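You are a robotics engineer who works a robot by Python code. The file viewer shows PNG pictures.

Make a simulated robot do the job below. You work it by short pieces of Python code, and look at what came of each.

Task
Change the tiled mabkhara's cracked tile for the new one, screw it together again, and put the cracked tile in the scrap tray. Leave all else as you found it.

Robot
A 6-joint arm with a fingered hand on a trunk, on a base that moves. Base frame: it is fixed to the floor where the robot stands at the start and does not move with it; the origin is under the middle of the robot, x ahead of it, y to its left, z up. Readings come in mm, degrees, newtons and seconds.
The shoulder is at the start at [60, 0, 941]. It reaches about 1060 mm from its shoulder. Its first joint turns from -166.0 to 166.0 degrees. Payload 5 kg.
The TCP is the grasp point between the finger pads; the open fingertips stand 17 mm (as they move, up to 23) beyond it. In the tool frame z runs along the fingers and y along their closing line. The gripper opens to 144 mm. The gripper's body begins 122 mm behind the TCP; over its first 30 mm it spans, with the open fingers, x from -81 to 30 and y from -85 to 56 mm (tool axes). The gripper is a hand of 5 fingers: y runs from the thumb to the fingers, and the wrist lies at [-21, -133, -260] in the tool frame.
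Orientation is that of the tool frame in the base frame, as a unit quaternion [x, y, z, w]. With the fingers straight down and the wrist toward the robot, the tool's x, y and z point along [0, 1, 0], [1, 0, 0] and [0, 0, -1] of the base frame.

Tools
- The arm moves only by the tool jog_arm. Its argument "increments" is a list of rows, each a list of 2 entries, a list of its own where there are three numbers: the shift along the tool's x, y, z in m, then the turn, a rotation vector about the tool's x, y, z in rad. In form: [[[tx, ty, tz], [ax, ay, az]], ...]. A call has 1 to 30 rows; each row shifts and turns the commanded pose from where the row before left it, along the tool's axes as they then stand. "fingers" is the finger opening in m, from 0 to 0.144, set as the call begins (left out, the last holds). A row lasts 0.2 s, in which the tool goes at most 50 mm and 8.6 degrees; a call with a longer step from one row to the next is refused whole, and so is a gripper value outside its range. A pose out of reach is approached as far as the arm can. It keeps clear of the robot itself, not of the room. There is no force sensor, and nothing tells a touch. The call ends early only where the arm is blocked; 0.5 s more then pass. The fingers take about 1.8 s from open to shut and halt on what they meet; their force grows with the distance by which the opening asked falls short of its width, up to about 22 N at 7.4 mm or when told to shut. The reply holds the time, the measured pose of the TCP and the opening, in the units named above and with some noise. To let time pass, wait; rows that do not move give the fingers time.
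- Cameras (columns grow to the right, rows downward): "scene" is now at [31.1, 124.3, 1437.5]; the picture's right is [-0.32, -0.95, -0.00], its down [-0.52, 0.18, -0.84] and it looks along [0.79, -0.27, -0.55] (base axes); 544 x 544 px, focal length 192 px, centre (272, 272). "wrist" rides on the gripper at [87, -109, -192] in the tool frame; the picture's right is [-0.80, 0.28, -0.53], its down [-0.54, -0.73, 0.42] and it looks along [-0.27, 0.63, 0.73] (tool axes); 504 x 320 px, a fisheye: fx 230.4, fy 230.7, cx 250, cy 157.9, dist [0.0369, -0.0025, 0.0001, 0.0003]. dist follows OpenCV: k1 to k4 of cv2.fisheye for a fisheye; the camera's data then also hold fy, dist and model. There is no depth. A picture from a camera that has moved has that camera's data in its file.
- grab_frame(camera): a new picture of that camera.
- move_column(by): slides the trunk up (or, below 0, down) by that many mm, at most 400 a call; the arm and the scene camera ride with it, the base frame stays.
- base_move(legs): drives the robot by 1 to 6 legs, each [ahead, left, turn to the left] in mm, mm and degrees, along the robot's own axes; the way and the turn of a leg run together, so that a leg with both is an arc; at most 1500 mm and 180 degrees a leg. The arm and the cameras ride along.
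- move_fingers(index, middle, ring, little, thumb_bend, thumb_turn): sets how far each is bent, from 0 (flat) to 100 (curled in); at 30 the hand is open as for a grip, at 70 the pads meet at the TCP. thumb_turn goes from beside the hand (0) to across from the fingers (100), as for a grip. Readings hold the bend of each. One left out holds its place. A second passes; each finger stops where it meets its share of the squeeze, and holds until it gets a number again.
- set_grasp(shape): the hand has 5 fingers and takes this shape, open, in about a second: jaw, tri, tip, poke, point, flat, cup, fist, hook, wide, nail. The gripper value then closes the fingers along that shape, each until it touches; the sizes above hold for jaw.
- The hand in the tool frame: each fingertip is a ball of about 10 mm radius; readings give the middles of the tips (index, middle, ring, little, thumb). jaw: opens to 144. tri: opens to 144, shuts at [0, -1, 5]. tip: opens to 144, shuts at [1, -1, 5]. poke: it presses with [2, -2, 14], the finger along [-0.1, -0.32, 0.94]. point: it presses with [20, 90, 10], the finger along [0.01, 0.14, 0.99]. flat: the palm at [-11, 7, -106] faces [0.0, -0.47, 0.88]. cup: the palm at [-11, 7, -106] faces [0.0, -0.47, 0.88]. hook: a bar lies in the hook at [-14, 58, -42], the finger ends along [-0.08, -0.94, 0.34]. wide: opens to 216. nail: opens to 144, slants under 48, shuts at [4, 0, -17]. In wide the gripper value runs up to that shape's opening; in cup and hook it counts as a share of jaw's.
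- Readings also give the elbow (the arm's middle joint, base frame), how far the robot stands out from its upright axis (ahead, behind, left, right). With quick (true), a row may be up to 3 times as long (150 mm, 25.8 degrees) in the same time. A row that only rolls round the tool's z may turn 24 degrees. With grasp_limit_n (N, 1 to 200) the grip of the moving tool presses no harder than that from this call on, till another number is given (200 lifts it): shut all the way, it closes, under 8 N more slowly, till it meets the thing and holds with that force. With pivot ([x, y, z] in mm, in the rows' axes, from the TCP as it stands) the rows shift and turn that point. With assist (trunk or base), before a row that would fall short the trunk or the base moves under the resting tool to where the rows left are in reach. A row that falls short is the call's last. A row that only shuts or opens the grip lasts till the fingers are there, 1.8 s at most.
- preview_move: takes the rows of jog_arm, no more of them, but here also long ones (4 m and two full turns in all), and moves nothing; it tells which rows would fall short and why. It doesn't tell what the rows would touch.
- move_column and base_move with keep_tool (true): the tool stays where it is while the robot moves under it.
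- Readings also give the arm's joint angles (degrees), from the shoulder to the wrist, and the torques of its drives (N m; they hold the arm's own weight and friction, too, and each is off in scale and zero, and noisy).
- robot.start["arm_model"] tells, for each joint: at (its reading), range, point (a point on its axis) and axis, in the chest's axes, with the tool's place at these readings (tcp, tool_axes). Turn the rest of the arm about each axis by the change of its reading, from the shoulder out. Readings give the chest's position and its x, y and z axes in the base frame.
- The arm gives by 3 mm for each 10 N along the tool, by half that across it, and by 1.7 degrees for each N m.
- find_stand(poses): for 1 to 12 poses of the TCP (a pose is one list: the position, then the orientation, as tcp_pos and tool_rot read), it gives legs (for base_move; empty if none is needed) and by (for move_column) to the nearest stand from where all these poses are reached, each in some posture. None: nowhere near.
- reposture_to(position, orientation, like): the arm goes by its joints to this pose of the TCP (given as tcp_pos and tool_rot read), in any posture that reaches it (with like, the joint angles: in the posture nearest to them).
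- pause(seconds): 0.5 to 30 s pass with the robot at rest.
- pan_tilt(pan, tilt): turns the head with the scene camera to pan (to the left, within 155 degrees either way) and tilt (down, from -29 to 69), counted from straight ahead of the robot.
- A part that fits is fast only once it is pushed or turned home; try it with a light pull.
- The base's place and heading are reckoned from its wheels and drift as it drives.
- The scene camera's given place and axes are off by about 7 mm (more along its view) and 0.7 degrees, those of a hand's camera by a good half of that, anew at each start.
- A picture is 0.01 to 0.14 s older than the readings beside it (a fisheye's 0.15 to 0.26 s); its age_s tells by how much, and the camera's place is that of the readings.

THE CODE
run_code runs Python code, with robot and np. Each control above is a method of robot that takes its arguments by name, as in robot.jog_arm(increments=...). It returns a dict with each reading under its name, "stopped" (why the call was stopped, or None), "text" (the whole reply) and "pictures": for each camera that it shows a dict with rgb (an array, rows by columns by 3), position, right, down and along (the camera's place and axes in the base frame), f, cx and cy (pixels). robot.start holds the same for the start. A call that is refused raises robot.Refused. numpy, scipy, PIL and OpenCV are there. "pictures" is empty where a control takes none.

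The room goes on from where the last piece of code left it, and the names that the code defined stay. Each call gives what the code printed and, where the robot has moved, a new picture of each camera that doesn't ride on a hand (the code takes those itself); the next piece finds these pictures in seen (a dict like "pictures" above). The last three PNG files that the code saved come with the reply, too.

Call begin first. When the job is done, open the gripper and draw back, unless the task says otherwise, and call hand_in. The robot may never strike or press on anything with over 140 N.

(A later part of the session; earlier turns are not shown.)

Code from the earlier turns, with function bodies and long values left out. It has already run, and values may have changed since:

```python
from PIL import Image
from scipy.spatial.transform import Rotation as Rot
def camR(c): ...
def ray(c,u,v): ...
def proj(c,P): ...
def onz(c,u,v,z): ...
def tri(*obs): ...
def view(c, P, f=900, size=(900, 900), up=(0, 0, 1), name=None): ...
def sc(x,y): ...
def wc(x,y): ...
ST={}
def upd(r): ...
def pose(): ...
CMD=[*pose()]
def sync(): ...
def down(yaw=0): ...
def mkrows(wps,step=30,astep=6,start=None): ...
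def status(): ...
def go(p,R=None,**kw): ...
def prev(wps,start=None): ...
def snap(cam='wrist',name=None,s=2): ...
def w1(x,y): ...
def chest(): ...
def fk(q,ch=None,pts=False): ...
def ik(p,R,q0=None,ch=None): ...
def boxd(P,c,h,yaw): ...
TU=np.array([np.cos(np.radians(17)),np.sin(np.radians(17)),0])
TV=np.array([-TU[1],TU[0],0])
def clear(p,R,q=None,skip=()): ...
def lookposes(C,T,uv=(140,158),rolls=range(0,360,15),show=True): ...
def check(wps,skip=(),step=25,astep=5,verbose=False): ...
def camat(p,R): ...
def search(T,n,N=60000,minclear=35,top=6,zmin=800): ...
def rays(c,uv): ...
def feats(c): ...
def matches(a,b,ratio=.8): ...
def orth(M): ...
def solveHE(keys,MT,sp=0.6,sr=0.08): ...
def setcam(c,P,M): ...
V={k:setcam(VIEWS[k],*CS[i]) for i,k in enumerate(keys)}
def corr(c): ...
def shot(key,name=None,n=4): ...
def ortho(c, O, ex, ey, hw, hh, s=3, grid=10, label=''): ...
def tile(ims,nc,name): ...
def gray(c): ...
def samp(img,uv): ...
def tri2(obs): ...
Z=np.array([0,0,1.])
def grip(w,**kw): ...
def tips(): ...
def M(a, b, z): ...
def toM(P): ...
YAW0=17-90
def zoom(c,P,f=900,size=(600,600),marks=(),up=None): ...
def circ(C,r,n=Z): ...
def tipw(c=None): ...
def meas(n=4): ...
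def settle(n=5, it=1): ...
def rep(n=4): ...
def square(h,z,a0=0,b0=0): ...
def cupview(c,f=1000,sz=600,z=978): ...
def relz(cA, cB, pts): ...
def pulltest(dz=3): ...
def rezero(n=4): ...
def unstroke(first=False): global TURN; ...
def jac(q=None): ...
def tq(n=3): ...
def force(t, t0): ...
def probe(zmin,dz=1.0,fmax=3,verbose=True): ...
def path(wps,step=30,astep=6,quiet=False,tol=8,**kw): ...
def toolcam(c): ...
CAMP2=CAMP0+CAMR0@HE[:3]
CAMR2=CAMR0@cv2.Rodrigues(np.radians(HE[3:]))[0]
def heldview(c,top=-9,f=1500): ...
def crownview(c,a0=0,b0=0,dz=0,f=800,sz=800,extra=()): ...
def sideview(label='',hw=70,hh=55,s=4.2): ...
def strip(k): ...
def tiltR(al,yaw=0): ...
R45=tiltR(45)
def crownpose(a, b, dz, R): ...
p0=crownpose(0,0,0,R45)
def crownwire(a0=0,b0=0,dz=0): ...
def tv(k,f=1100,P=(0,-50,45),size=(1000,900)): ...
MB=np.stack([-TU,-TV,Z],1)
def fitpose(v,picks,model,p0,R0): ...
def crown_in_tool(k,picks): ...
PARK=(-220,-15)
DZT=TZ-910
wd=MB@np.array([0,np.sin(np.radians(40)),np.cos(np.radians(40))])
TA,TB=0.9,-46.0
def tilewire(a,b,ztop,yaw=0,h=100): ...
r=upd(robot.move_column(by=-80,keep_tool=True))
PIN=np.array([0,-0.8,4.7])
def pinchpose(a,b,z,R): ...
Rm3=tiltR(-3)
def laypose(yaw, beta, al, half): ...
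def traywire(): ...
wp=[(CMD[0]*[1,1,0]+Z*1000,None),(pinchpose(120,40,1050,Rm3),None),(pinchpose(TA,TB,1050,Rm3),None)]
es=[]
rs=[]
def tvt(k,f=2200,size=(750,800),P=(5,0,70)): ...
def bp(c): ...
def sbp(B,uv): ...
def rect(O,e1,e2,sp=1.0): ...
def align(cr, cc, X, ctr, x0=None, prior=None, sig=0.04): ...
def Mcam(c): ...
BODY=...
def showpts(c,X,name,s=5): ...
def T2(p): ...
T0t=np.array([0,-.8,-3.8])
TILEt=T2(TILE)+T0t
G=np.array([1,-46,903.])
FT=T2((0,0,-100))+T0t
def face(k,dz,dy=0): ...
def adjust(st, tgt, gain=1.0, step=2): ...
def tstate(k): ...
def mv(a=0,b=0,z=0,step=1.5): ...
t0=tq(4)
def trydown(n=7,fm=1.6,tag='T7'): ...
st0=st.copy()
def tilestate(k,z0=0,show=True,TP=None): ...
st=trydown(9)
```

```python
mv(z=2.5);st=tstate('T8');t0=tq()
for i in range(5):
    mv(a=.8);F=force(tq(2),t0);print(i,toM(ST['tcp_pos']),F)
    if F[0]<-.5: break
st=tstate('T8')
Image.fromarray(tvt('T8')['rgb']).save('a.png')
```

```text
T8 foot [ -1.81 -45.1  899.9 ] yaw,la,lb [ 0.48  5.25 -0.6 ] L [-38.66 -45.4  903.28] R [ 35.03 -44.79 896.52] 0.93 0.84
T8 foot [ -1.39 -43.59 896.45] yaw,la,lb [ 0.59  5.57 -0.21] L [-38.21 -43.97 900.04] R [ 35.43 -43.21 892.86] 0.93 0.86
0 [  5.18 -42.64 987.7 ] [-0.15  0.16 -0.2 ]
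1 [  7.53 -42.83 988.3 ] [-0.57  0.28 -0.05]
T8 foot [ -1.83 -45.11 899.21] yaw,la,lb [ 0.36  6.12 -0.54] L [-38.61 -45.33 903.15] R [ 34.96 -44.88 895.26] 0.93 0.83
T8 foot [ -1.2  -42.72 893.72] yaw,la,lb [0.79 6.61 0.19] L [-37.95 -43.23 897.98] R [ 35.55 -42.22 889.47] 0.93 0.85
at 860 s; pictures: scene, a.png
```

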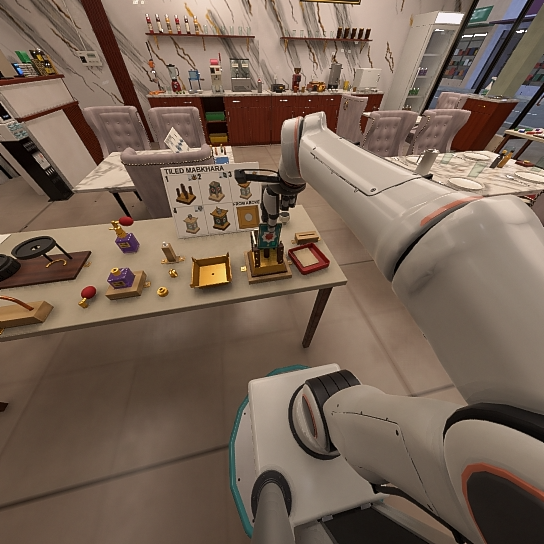

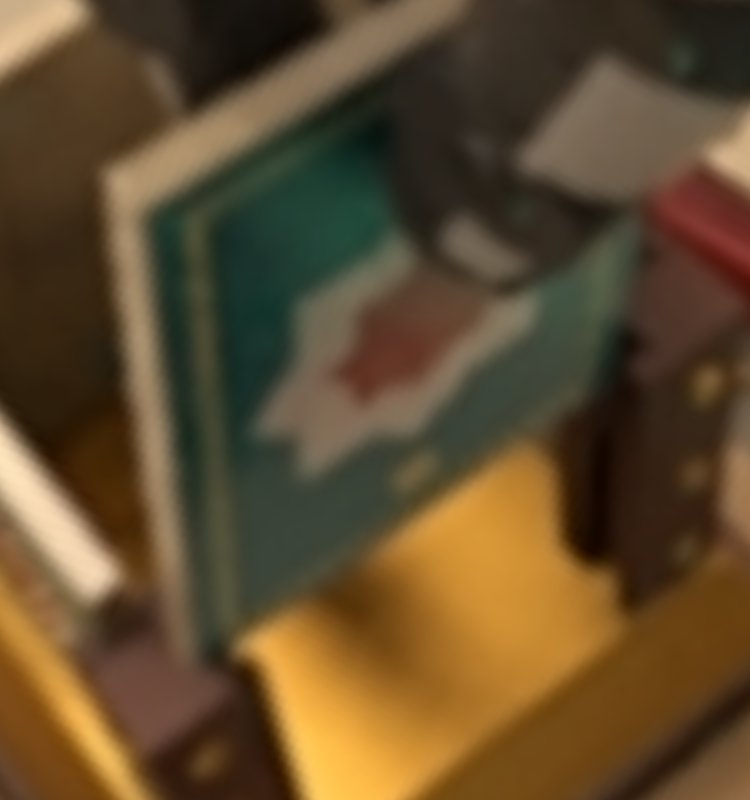

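```python
for i in range(2):
    mv(z=1.2);F=force(tq(2),t0);print(toM(ST['tcp_pos']),F);shot('T9',n=5);st=tilestate('T9',-4)
Image.fromarray(tvt('T9')['rgb']).save('a.png')
```

```text
[  7.03 -43.41 988.2 ] [-0.65 -0.45 -0.04]
T9 foot [ -1.65 -44.89 900.74] yaw,la,lb [ 0.27  5.75 -0.32] L [-38.47 -45.07 904.44] R [ 35.16 -44.72 897.04] 0.93 0.84
[  6.61 -43.07 988.5 ] [-0.45  0.34 -0.35]
T9 foot [ -1.39 -44.25 899.93] yaw,la,lb [ 0.16  5.45 -0.21] L [-38.23 -44.35 903.44] R [ 35.44 -44.14 896.41] 0.92 0.84
at 864 s; pictures: scene, a.png
```

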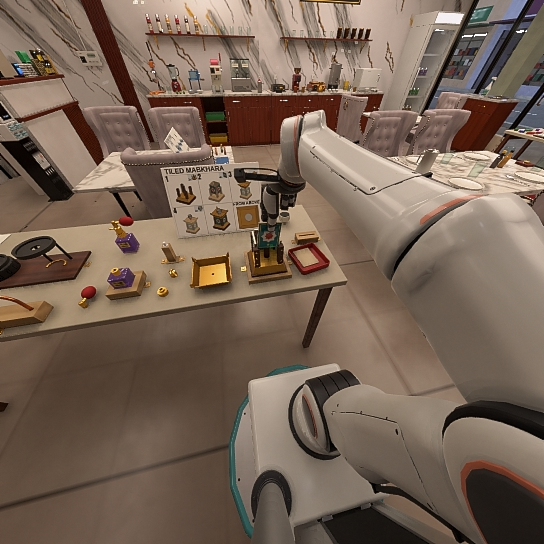

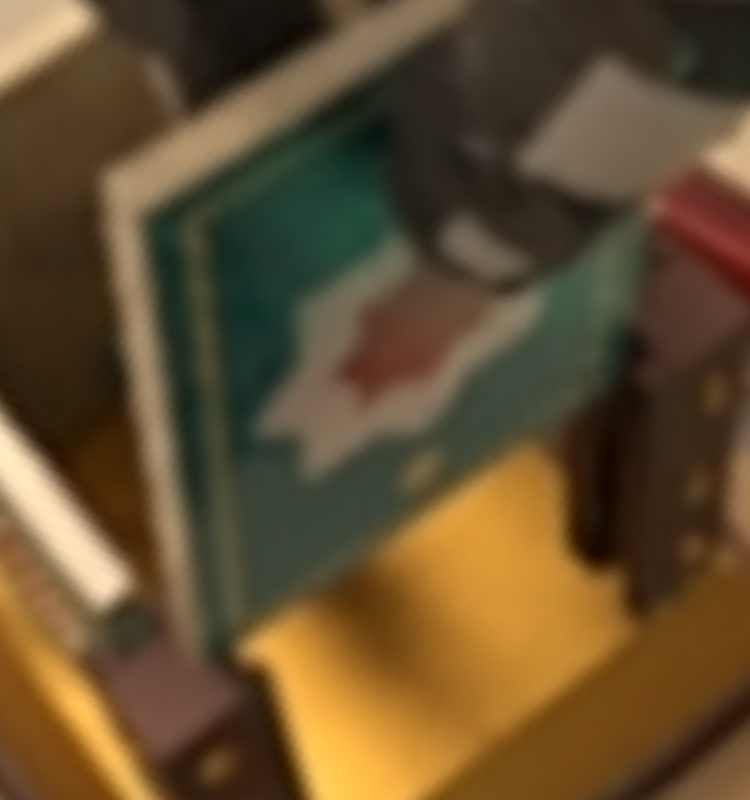

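```python
def ts(k='T9'):
    shot(k,n=5);return tilestate(k,-4)
for i in range(5):
    mv(b=-.8);F=force(tq(2),t0);print(toM(ST['tcp_pos']),F);st=ts()
    if st[0]>-.3: break
Image.fromarray(tvt('T9')['rgb']).save('a.png')
```

```text
[  5.75 -42.81 989.5 ] [-0.78  0.08  0.3 ]
T9 foot [ -1.69 -43.72 900.68] yaw,la,lb [-0.21  5.72 -0.99] L [-38.5  -43.59 904.37] R [ 35.13 -43.86 896.99] 0.94 0.83
[  6.32 -44.03 989.4 ] [-0.65 -0.48  0.27]
T9 foot [ -1.9  -44.81 903.03] yaw,la,lb [-0.2   5.63 -1.69] L [-38.72 -44.68 906.66] R [ 34.92 -44.94 899.39] 0.94 0.83
[  6.67 -45.29 990.  ] [ 0.2  -0.32  0.19]
T9 foot [  0.87 -45.21 901.99] yaw,la,lb [-1.78  4.26 -1.09] L [-36.01 -44.06 904.76] R [ 37.75 -46.36 899.23] 0.93 0.86
at 870 s; pictures: scene, a.png
```

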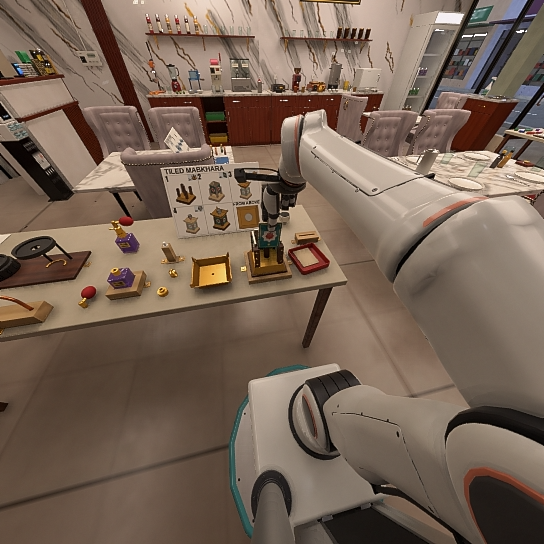

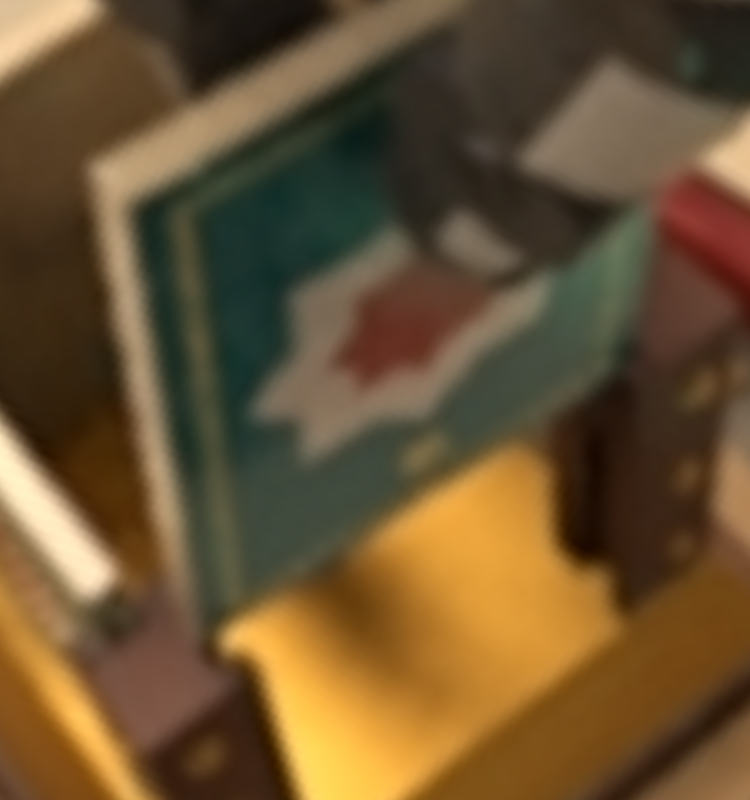

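```python
mv(a=.8,z=-2);print(force(tq(2),t0));st=ts()
mv(a=1.0,b=-.5);print(force(tq(2),t0));st=ts()
Image.fromarray(tvt('T9')['rgb']).save('a.png')
```

```text
[-0.13 -0.87  0.41]
T9 foot [  2.81 -46.04 899.74] yaw,la,lb [-0.83  3.14 -1.27] L [-34.13 -45.51 901.77] R [ 39.75 -46.57 897.7 ] 0.93 0.87
[-0.41 -0.88  0.57]
T9 foot [  3.13 -45.44 898.68] yaw,la,lb [-0.66  3.91 -1.67] L [-33.78 -45.02 901.22] R [ 40.04 -45.87 896.15] 0.93 0.86
at 874 s; pictures: scene, a.png
```

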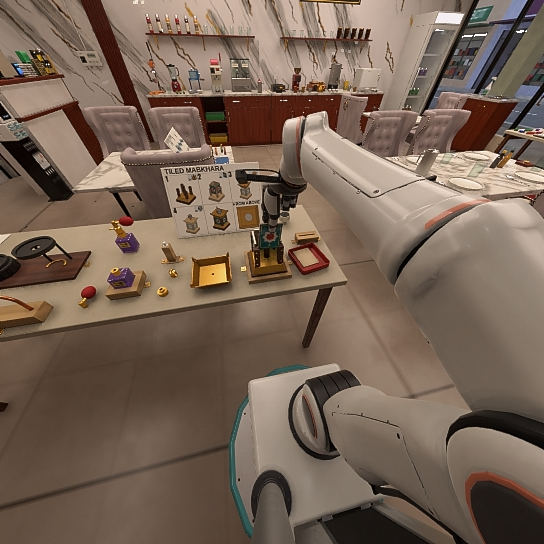

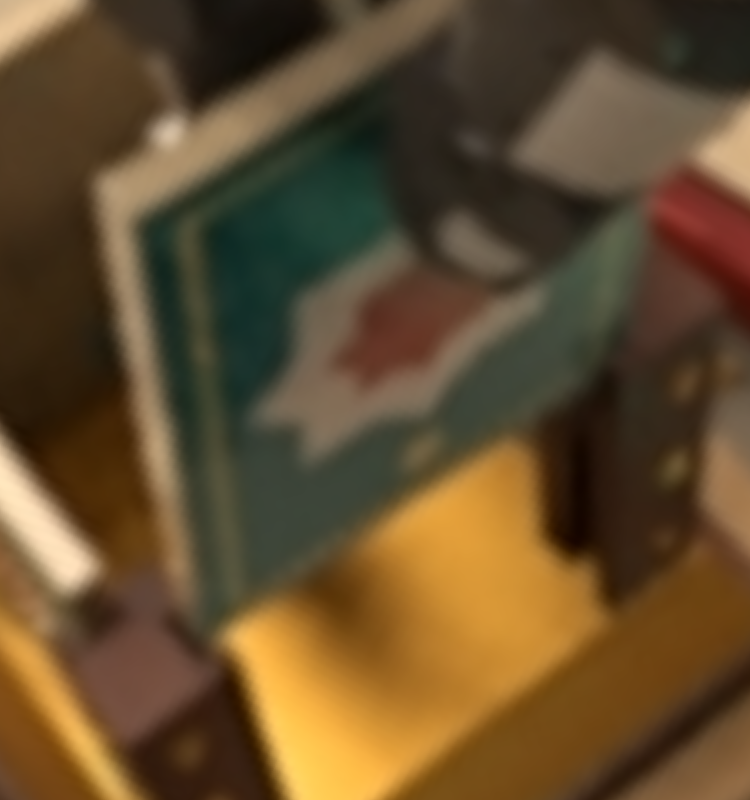

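```python
t0=tq()
for i in range(6):
    mv(z=-1);F=force(tq(2),t0);print(i,toM(ST['tcp_pos']),F)
    if F[2]>1.3: break
st=ts()
Image.fromarray(tvt('T9')['rgb']).save('a.png')
```

```text
0 [  8.33 -46.   987.6 ] [0.35 0.02 1.31]
T9 foot [  2.84 -46.37 898.7 ] yaw,la,lb [ 0.41  4.1  -0.87] L [-34.06 -46.63 901.34] R [ 39.75 -46.1  896.06] 0.93 0.85
at 878 s; pictures: scene, a.png
```

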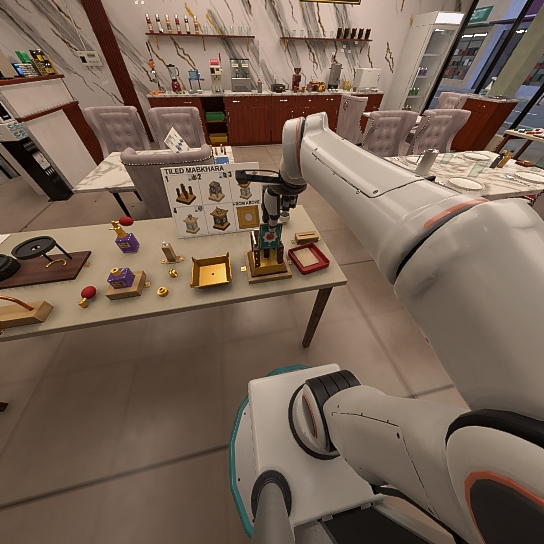

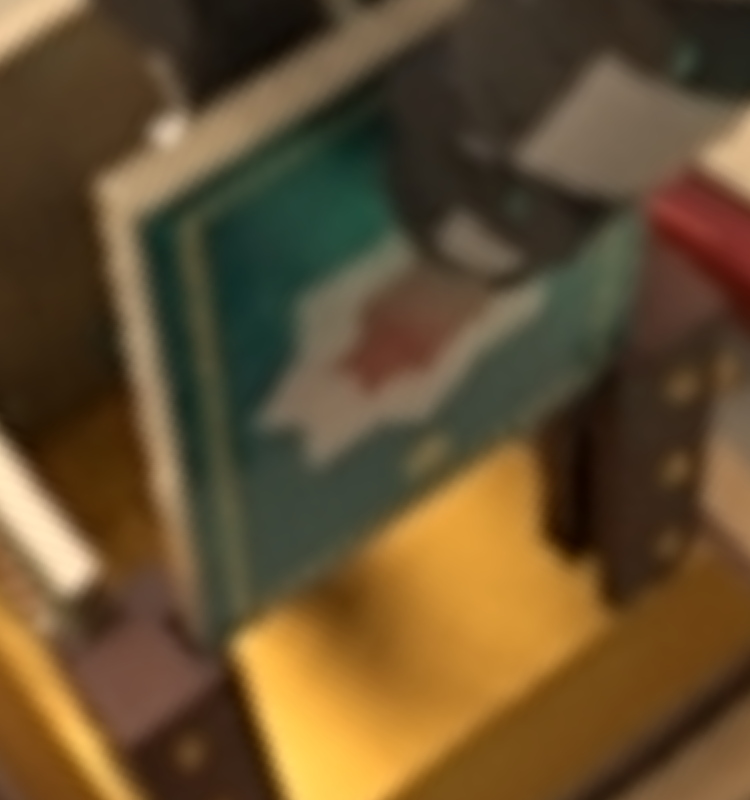

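```python
def yawby(d):
    dR=Rot.from_euler('z',d,degrees=True);piv=CMD[0]-TU*30
    go(piv+dR.apply(CMD[0]-piv),dR*CMD[1],quiet=True)
mv(z=.8);print(force(tq(2),t0));st=ts()
for i in range(4):
    e=st[1]-37*np.sin(np.radians(st[3]))+45.6
    if abs(e)<.3: break
    yawby(np.degrees(e/74)*.8);print(force(tq(2),t0));st=ts()
for i in range(5):
    mv(z=-1);F=force(tq(2),t0);print(i,toM(ST['tcp_pos']),F)
    if F[2]>1.5: break
st=ts()
Image.fromarray(tvt('T9')['rgb']).save('a.png')
```

```text
[-0.45  0.18 -0.16]
T9 foot [  2.88 -46.56 899.39] yaw,la,lb [ 0.27  4.21 -0.88] L [-34.02 -46.73 902.11] R [ 39.78 -46.38 896.68] 0.91 0.85
[-0.36 -0.11  0.37]
T9 foot [  2.93 -45.94 899.59] yaw,la,lb [-0.45  4.28 -0.87] L [-33.97 -45.65 902.36] R [ 39.83 -46.23 896.83] 0.92 0.87
0 [  9.07 -44.97 987.2 ] [-0.14  0.05 -0.05]
1 [  9.22 -46.17 985.9 ] [-0.09 -0.19  0.08]
2 [  9.39 -45.28 985.8 ] [-0.25  0.07  0.03]
3 [  8.37 -44.86 985.1 ] [-0.22  0.16 -0.22]
4 [  8.62 -44.73 983.3 ] [-0.3   0.19 -0.25]
T9 foot [  2.59 -45.78 894.14] yaw,la,lb [-1.18  4.25 -0.75] L [-34.3  -45.02 896.9 ] R [ 39.47 -46.54 891.39] 0.93 0.85
at 890 s; pictures: scene, a.png
```

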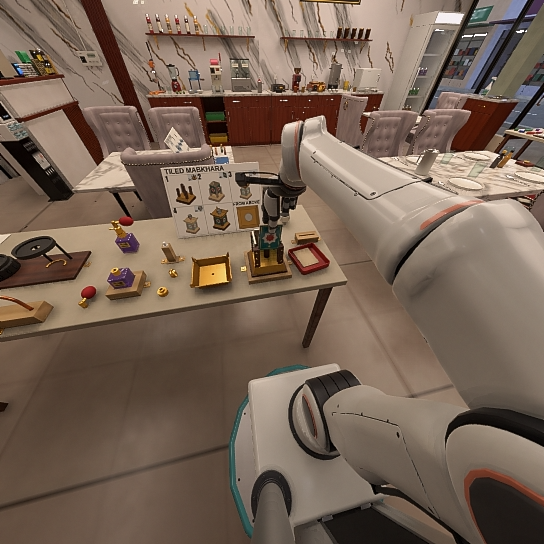

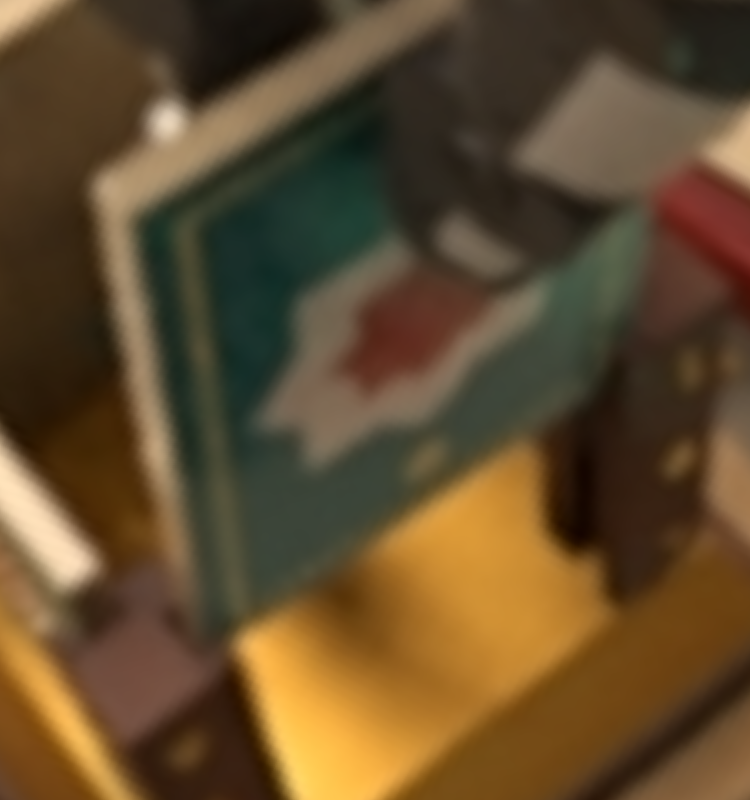

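```python
mv(z=-2)
adjust(st,[1.9,np.nan,st[2]-3,-.6,0.0,np.nan],step=1);print(force(tq(2),t0));st=ts()
t0=tq()
for i in range(6):
    mv(z=-8,step=2);F=force(tq(2),t0);print(i,toM(ST['tcp_pos']),F,np.degrees((pose()[1]*Rm3.inv()).as_rotvec())@MB)
    if F[2]>3.5: break
c=shot('U0')
h=toM(ST['tcp_pos'])[2]+8.4
Image.fromarray(zoom(c,M(0,-45,890),1400,(900,900),tilewire(1.5,TB,h))).save('a.png')
```

```text
[-0.25  0.27 -0.2 ]
T9 foot [  1.65 -45.06 888.23] yaw,la,lb [-0.81  0.3  -0.95] L [-35.35 -44.54 888.43] R [ 38.64 -45.59 888.02] 0.94 0.84
0 [  0.78 -45.05 971.6 ] [-0.    0.11 -0.05] [ 0.27 -0.55 -1.95]
1 [  2.12 -45.46 963.  ] [-0.07  0.02 -0.05] [ 0.27 -0.55 -1.95]
2 [  1.22 -44.98 953.3 ] [-0.13  0.39 -0.29] [ 0.27 -0.55 -1.95]
3 [  1.16 -45.17 947.2 ] [ 0.25 -0.39  0.36] [ 0.27 -0.55 -1.95]
4 [  3.1  -45.34 939.7 ] [-0.42  0.81  0.7 ] [ 0.27 -0.55 -1.95]
5 [  2.36 -45.01 930.1 ] [-0.61  0.08 -0.3 ] [ 0.16 -0.53 -2.07]
at 909 s; pictures: scene, a.png
```

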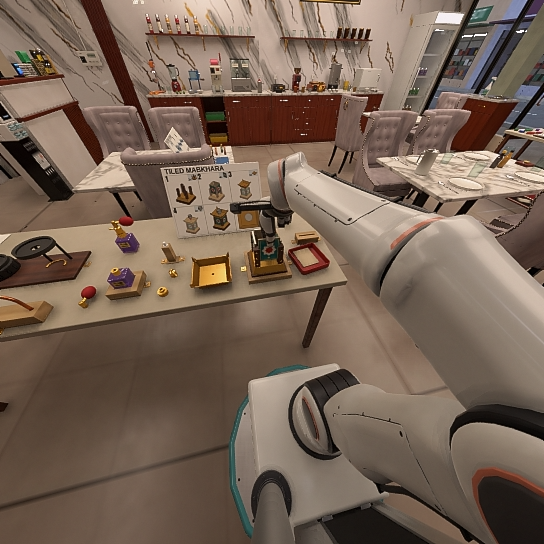

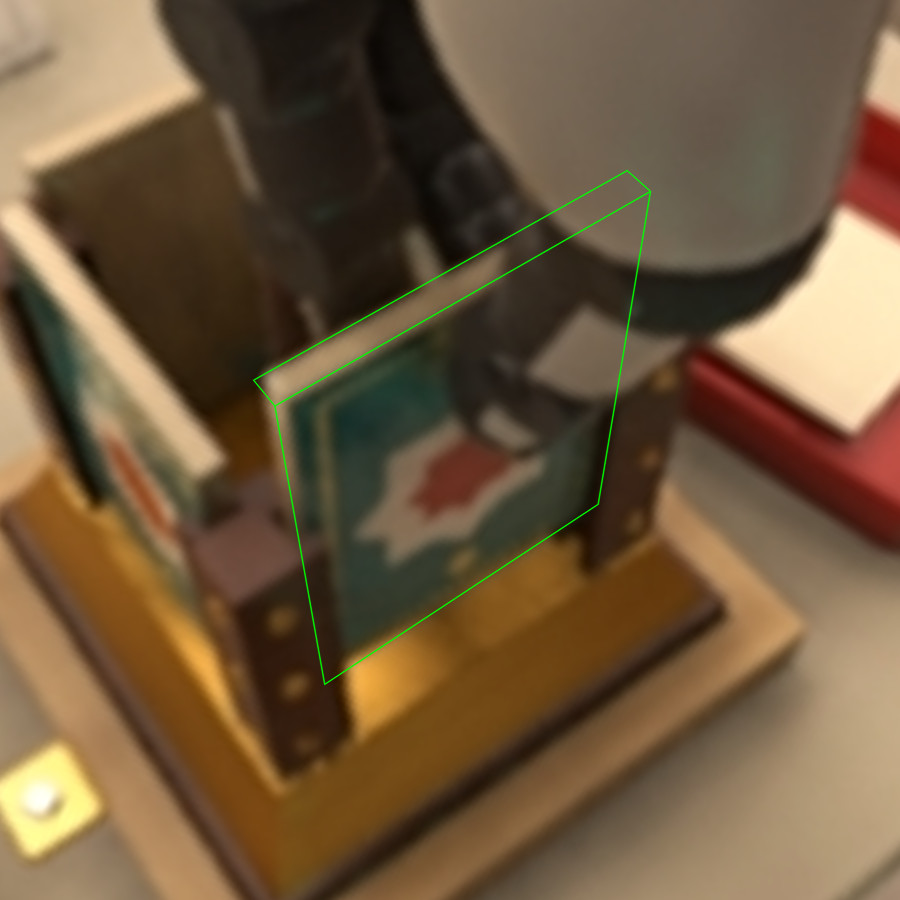

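```python
grip(0,grasp_limit_n=6)
pin=CMD[0]+CMD[1].apply(PIN);Rn=CMD[1]*Rot.from_euler('x',-13,degrees=True)
go(pin-Z*3-Rn.apply(PIN),Rn,step=1,astep=1,quiet=True);print(toM(ST['tcp_pos']),ST['joint angles'])
mv(z=-1);t0=tq()
for i in range(14):
    mv(z=-2,step=2);F=force(tq(2),t0);print(i,toM(ST['tcp_pos']),F)
    if F[2]>2.5: break
c=shot('U1');tips()
Image.fromarray(zoom(c,M(0,-45,880),1300,(900,900),tilewire(1.5,TB,917))).save('a.png')
```

```text
[  2.52 -45.17 928.9 ] [-8.2, -26.0, 0.0, 127.6, -24.0, 35.7, 8.9]
0 [  2.86 -45.79 926.5 ] [-0.82  1.11  1.71]
1 [  2.88 -45.7  923.4 ] [-1.81  0.83  2.03]
2 [  2.02 -46.48 921.8 ] [-2.27  0.66  1.76]
3 [  4.15 -44.62 920.5 ] [-2.19  1.46  2.28]
4 [  2.78 -46.4  919.7 ] [-2.25  2.    3.44]
tri 1.8 [69.0, 70.0, 100.0, 100.0, 69.0, 100.0] [[12.7, 8.8, 6.1], [-12.7, 10.8, 4.4], [-36.5, -6.1, -93.0], [-52.4, -7.0, -100.3], [-0.1, -12.9, 3.5]]
at 922 s; pictures: scene, a.png
```

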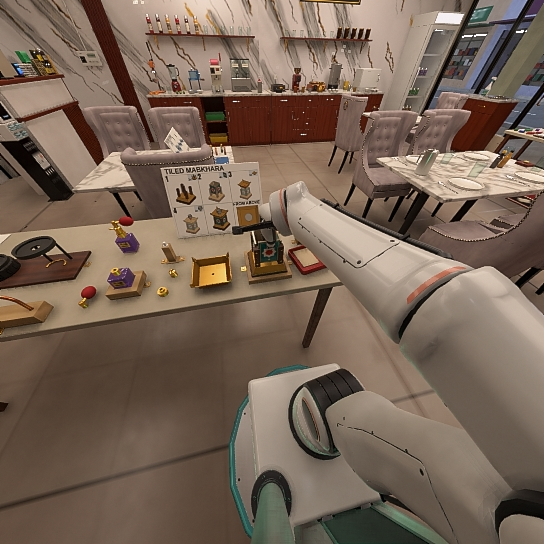

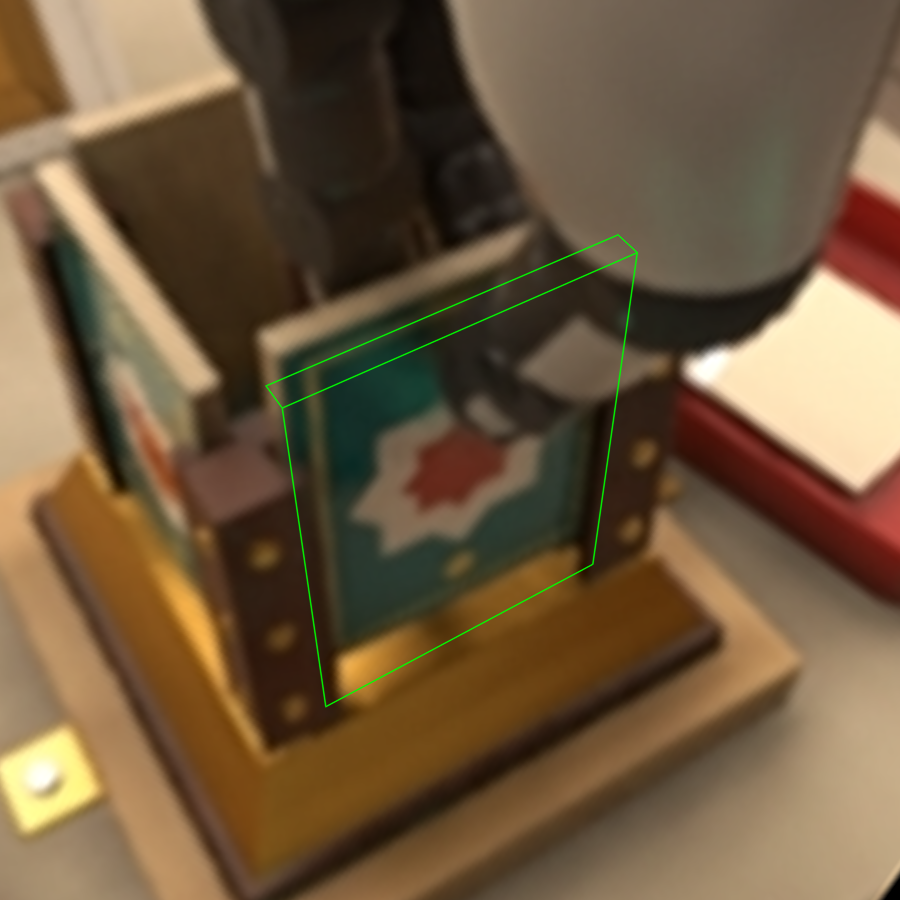

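```python
mv(a=-1.3,b=.4);print(force(tq(2),t0))
for i in range(8):
    mv(z=-2,step=2);F=force(tq(2),t0);print(i,toM(ST['tcp_pos']),F)
    if F[2]>4: break
c=shot('U1');tips()
Image.fromarray(zoom(c,M(0,-45,880),1300,(900,900),tilewire(1.5,TB,917))).save('a.png')
```

```text
[-0.01  1.62 -0.12]
0 [  2.42 -44.82 917.6 ] [-0.44  2.11  2.02]
1 [  1.68 -45.54 916.  ] [-0.81  2.33  2.8 ]
2 [  0.93 -44.89 913.3 ] [0.14 2.66 1.93]
3 [  2.11 -46.51 912.6 ] [0.61 4.17 2.72]
4 [  1.35 -46.27 909.5 ] [-0.33  4.2   2.68]
5 [  3.06 -46.48 907.2 ] [0.3  3.57 2.79]
6 [  2.64 -46.15 906.7 ] [1.54 2.18 5.82]
tri 1.4 [69.0, 69.0, 100.0, 100.0, 69.0, 100.0] [[11.9, 10.1, 5.7], [-12.0, 11.5, 5.1], [-36.5, -6.1, -93.0], [-52.4, -7.0, -100.3], [0.3, -12.9, 4.5]]
at 935 s; pictures: scene, a.png
```

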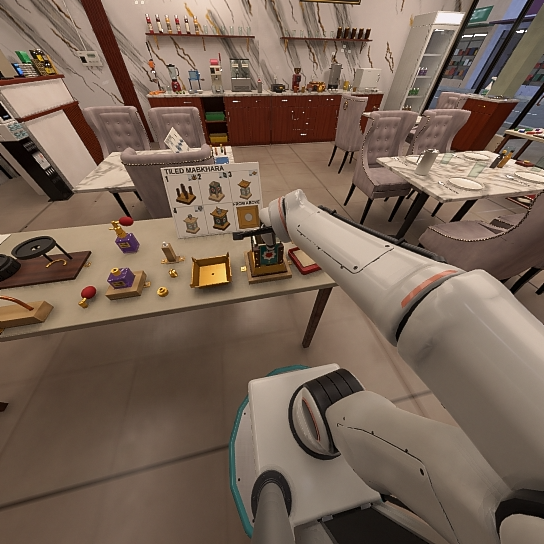

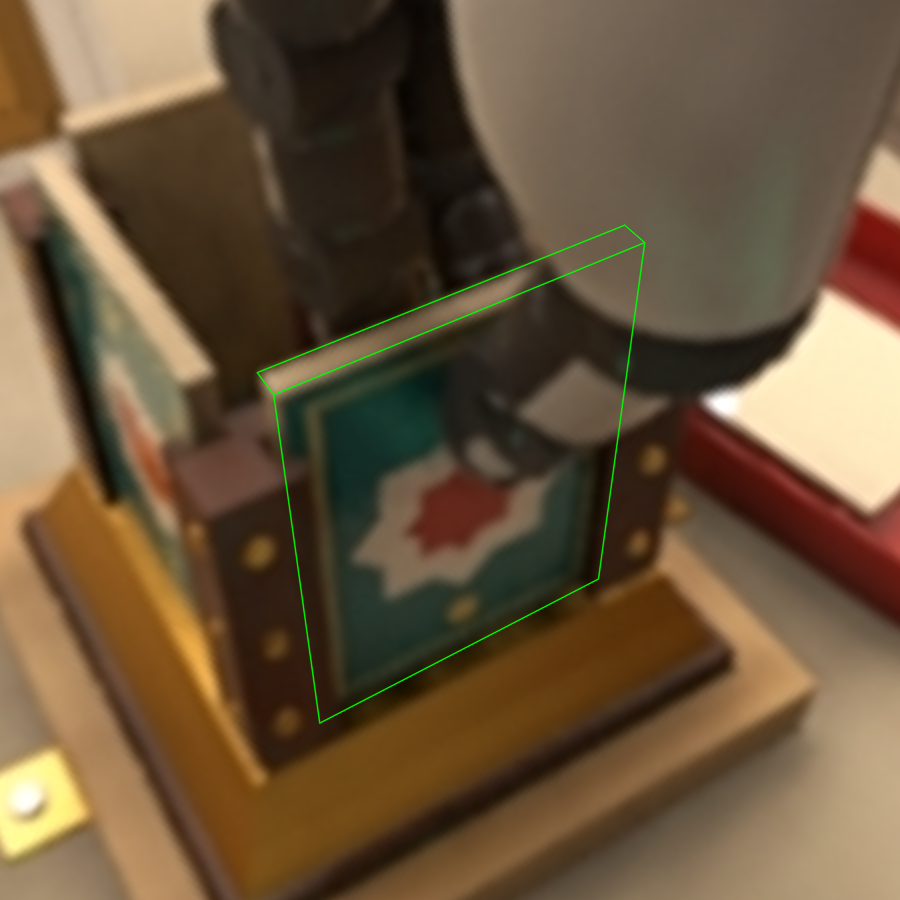

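```python
mv(z=1.5);grip(13);upd(robot.pause(seconds=.7));print(force(tq(2),t0))
mv(z=14,step=2);print(force(tq(1),t0));mv(z=35,step=6)
go(M(10,20,975),down(YAW0),astep=4,quiet=True);shot('V0')
go(M(87,65,962),quiet=True);shot('V1')
go(M(110,-40,965),down(YAW0+20),quiet=True);shot('V2')
tile([ortho(V[k],M(0,0,917),-TU,-TV,70,70,4,grid=10,label=k) for k in ['V0','V1','V2']],3,'a.png')
Image.fromarray(zoom(V['V2'],M(0,-20,870),1500,(900,900))).save('b.png')
```

```text
[ 4.   -6.2   2.91]
[-0.11 -0.21  1.18]
at 949 s; pictures: scene, a.png, b.png
```

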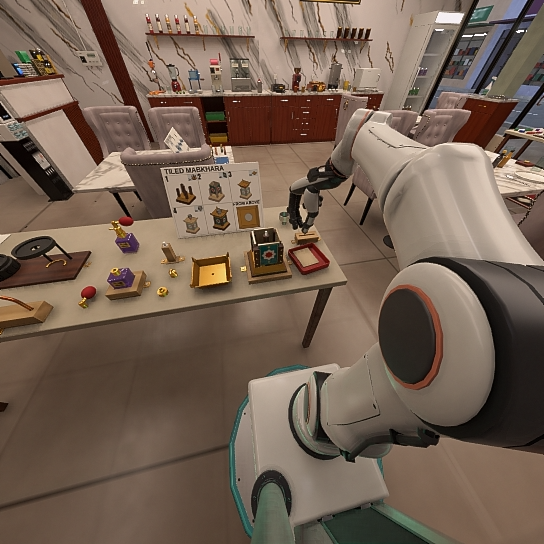

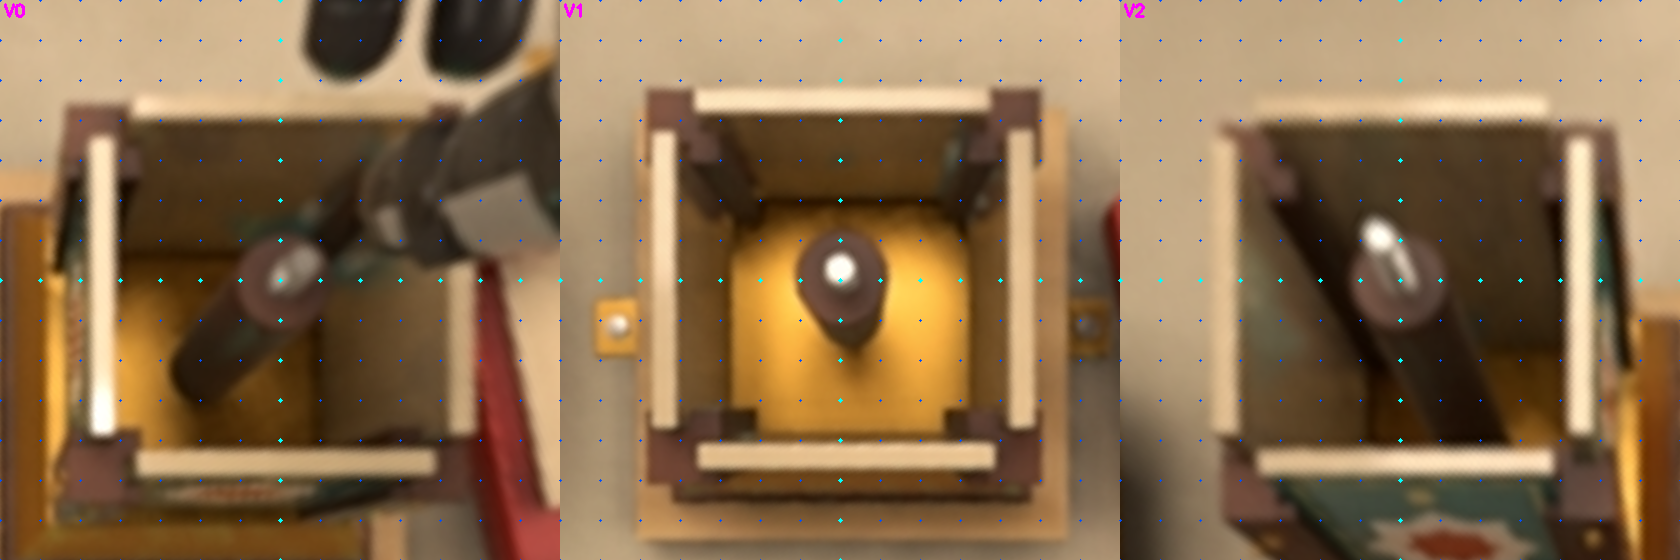

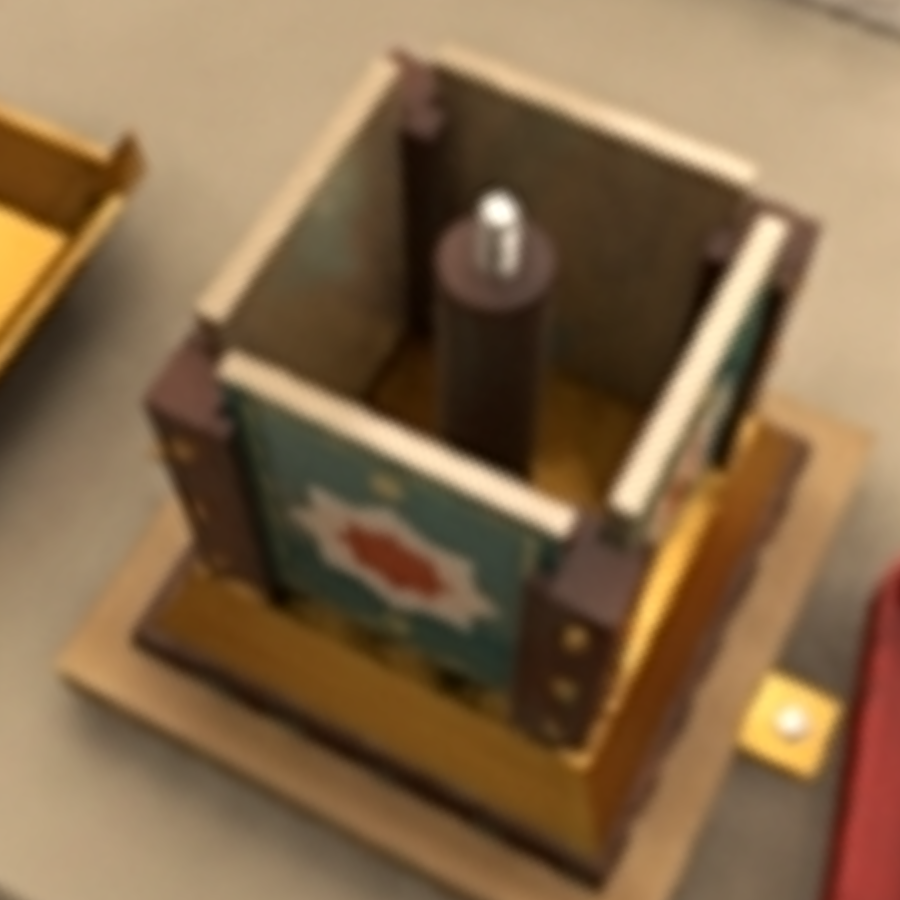

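```python
go(M(60,0,1030),down(YAW0),quiet=True);go(M(-140,60,1020),quiet=True)
r=upd(robot.move_column(by=170,keep_tool=True));print(r['stopped'],r['chest position']);status()
grip(22,grasp_limit_n=200)
go(M(-135,70,930),quiet=True);shot('X0')
p0=crownpose(PARK[0]+1,PARK[1]-1,DZT+1.5,R45)+MB@[0,1.1,0]
wp=[(p0+wd*45+Z*60,tiltR(25)),(p0+wd*45,R45)]
check(wp,skip=('crown','table'));path(wp,astep=4,step=20)
es=[];rs=[]
for d in (40,35,30,26):
    go(p0+wd*d,quiet=True);es.append(pose()[0]-CMD[0]);rs.append((pose()[1]*CMD[1].inv()).as_rotvec())
print(np.mean(es,0)@MB,np.degrees(np.mean(rs,0))@MB)
shot('X1')
CROWN=np.vstack([rect((-55,-55,0),(110,0,0),(0,8,0),1.2),rect((-55,-55,0),(8,0,0),(0,110,0),1.2),rect((47,-55,0),(8,0,0),(0,55,0),1.2),rect((-55,47,0),(35,0,0),(0,8,0),1.2),
   rect((-74,-74,23.3),(140,0,0),(0,8,0),1.2),rect((-74,-74,23.3),(8,0,0),(0,148,0),1.2),rect((66,-60,23.3),(8,0,0),(0,60,0),1.2),rect((-74,66,23.3),(45,0,0),(0,8,0),1.2),
   rect((-75,-75,25),(14,0,0),(0,0,18),1),rect((-75,75,25),(14,0,0),(0,0,18),1)])
CR0=np.array([.5,-1.5,922.])
BODY2=np.vstack([rect((-92,-92,778),(26,0,0),(0,184,0),1.5),rect((-92,66,778),(70,0,0),(0,26,0),1.5),rect((-112,-15,762),(24,0,0),(0,30,0),1.0)])
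showpts(Mcam(V['K1']),np.vstack([CROWN+CR0,BODY2]),'a.png',5)
tile([ortho(V['X0'],M(*PARK,922+DZT),-TU,-TV,85,85,4,grid=10,label='X0'),ortho(V['X1'],M(*PARK,922+DZT),-TU,-TV,85,85,4,grid=10,label='X1')],2,'b.png')
```

```text
t 952.2 tcp [ 857.6  -64.8 1014. ] err [-0.64 -6.6  -6.  ] rot err [3.92 0.93 0.04] w 14.0 J [-20.3, 8.4, 0.0, 76.5, -32.5, 75.4, 0.4] stop None
time_s: 952.2
tcp_pos: [857.6, -64.8, 1014.0]
tool_rot: [0.988, 0.148, -0.003, -0.035]
width: 14.0
shape: tri
bend: [66.0, 66.0, 95.0, 96.0, 66.0, 100.0]
fingertips: [[13.1, 17.4, 5.1], [-12.5, 16.5, 4.6], [-36.2, -10.7, -78.1], [-51.7, -12.7, -88.5], [0.5, -18.3, 3.6]]
joint angles: [-20.3, 8.4, 0.0, 76.5, -32.5, 75.4, 0.4]
joint torques: [-1.0, -24.58, 1.88, -17.5, -0.47, -1.98, 0.08]
elbow: [559.3, 366.8, 1211.0]
joints allow a turn about the tool's z of: [70.0, -100.0]
trunk travel left (down, up): [-273.0, 317.0]
robot x, y, heading: [493.5, 497.7, -74.0]
stands out: [718.0, 319.0, 319.0, 319.0]
chest position: [492.7, 496.7, 865.6]
chest axes: [[0.2753, -0.9614, -0.0009], [0.9614, 0.2753, -0.0008], [0.0011, -0.0006, 1.0]]
head pan, tilt: [-10.1, 48.0]
Traceback (most recent call last):
  File "code94", line 2, in <module>
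    go(M(60,0,1030),down(YAW0),quiet=True);go(M(-140,60,1020),quiet=True)
                                           ~~^^^^^^^^^^^^^^^^^^^^^^^^^^^^
  File "code3", line 37, in go
    def go(p,R=None,**kw): return path([(p,R)],**kw)
                                  ~~~~^^^^^^^^^^^^^^
  File "code36", line 10, in path
    status();print(r['text']);sync();raise RuntimeError('off pose')
                                     ^^^^^^^^^^^^^^^^^^^^^^^^^^^^^^
RuntimeError: off pose
at 952 s; pictures: scene
```

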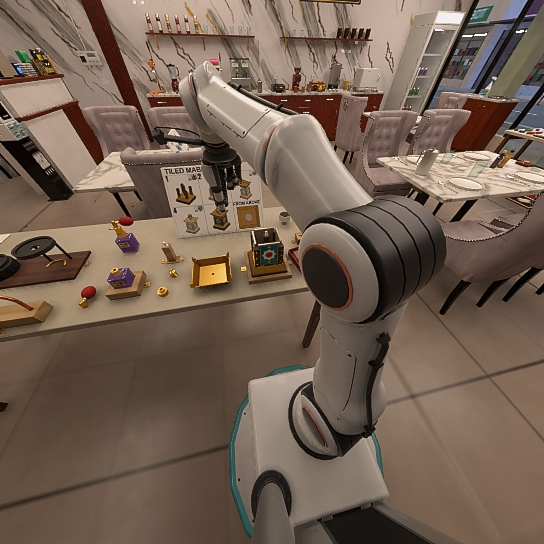

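```python
go(M(-140,60,1020),down(YAW0))
r=upd(robot.move_column(by=170,keep_tool=True));print(r['stopped'],r['chest position']);status()
grip(22,grasp_limit_n=200)
go(M(-135,70,930));shot('X0')
p0=crownpose(PARK[0]+1,PARK[1]-1,DZT+1.5,R45)+MB@[0,1.1,0]
wp=[(p0+wd*45+Z*60,tiltR(25)),(p0+wd*45,R45)]
check(wp,skip=('crown','table'));path(wp,astep=4,step=20)
es=[];rs=[]
for d in (40,35,30,26):
    go(p0+wd*d,quiet=True);es.append(pose()[0]-CMD[0]);rs.append((pose()[1]*CMD[1].inv()).as_rotvec())
print(np.mean(es,0)@MB,np.degrees(np.mean(rs,0))@MB)
shot('X1')
CROWN=np.vstack([rect((-55,-55,0),(110,0,0),(0,8,0),1.2),rect((-55,-55,0),(8,0,0),(0,110,0),1.2),rect((47,-55,0),(8,0,0),(0,55,0),1.2),rect((-55,47,0),(35,0,0),(0,8,0),1.2),
   rect((-74,-74,23.3),(140,0,0),(0,8,0),1.2),rect((-74,-74,23.3),(8,0,0),(0,148,0),1.2),rect((66,-60,23.3),(8,0,0),(0,60,0),1.2),rect((-74,66,23.3),(45,0,0),(0,8,0),1.2),
   rect((-75,-75,25),(14,0,0),(0,0,18),1),rect((-75,75,25),(14,0,0),(0,0,18),1)])
CR0=np.array([.5,-1.5,922.])
BODY2=np.vstack([rect((-92,-92,778),(26,0,0),(0,184,0),1.5),rect((-92,66,778),(70,0,0),(0,26,0),1.5),rect((-112,-15,762),(24,0,0),(0,30,0),1.0)])
showpts(Mcam(V['K1']),np.vstack([CROWN+CR0,BODY2]),'a.png',5)
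tile([ortho(V['X0'],M(*PARK,922+DZT),-TU,-TV,85,85,4,grid=10,label='X0'),ortho(V['X1'],M(*PARK,922+DZT),-TU,-TV,85,85,4,grid=10,label='X1')],2,'b.png')
```

```text
t 952.9 tcp [ 857.4  -55.4 1022. ] err [-0.84  2.8   2.  ] rot err [-0.11 -0.02 -0.09] w 14.0 J [-21.7, 4.2, 0.0, 82.1, -33.4, 69.5, 5.0] stop None
None [493.0, 496.4, 1033.6]
t 956.0 tcp [ 857.8  -56.  1019.4] err [-0.44  2.2  -0.6 ] rot err [ 0.    0.   -0.09] w 14.0 J [-21.7, 5.6, 0.0, 104.0, -31.7, 43.0, 22.3] stop None
t 957.8 tcp [854.  -68.4 930.8] err [-2.39  0.83  0.8 ] rot err [ 0.11  0.02 -0.09] w 21.9 J [-20.5, 11.6, 0.0, 109.8, -34.9, 29.8, 33.2] stop None
worst (10, 'mab', array([873., -66., 921.])) max dq 8.2 end q [-21.  60.   0.  46. -27.  98. -11.]
t 961.2 tcp [939.6 -55.9 824.6] err [-0.26 -0.94 -0.41] rot err [-0.09  0.18  0.26] w 21.9 J [-20.8, 59.4, 0.0, 46.5, -27.3, 97.8, -10.7] stop None
[ 1.29  0.17 -0.4 ] [ 0.25 -0.19  0.16]
at 964 s; pictures: scene, a.png, b.png
```

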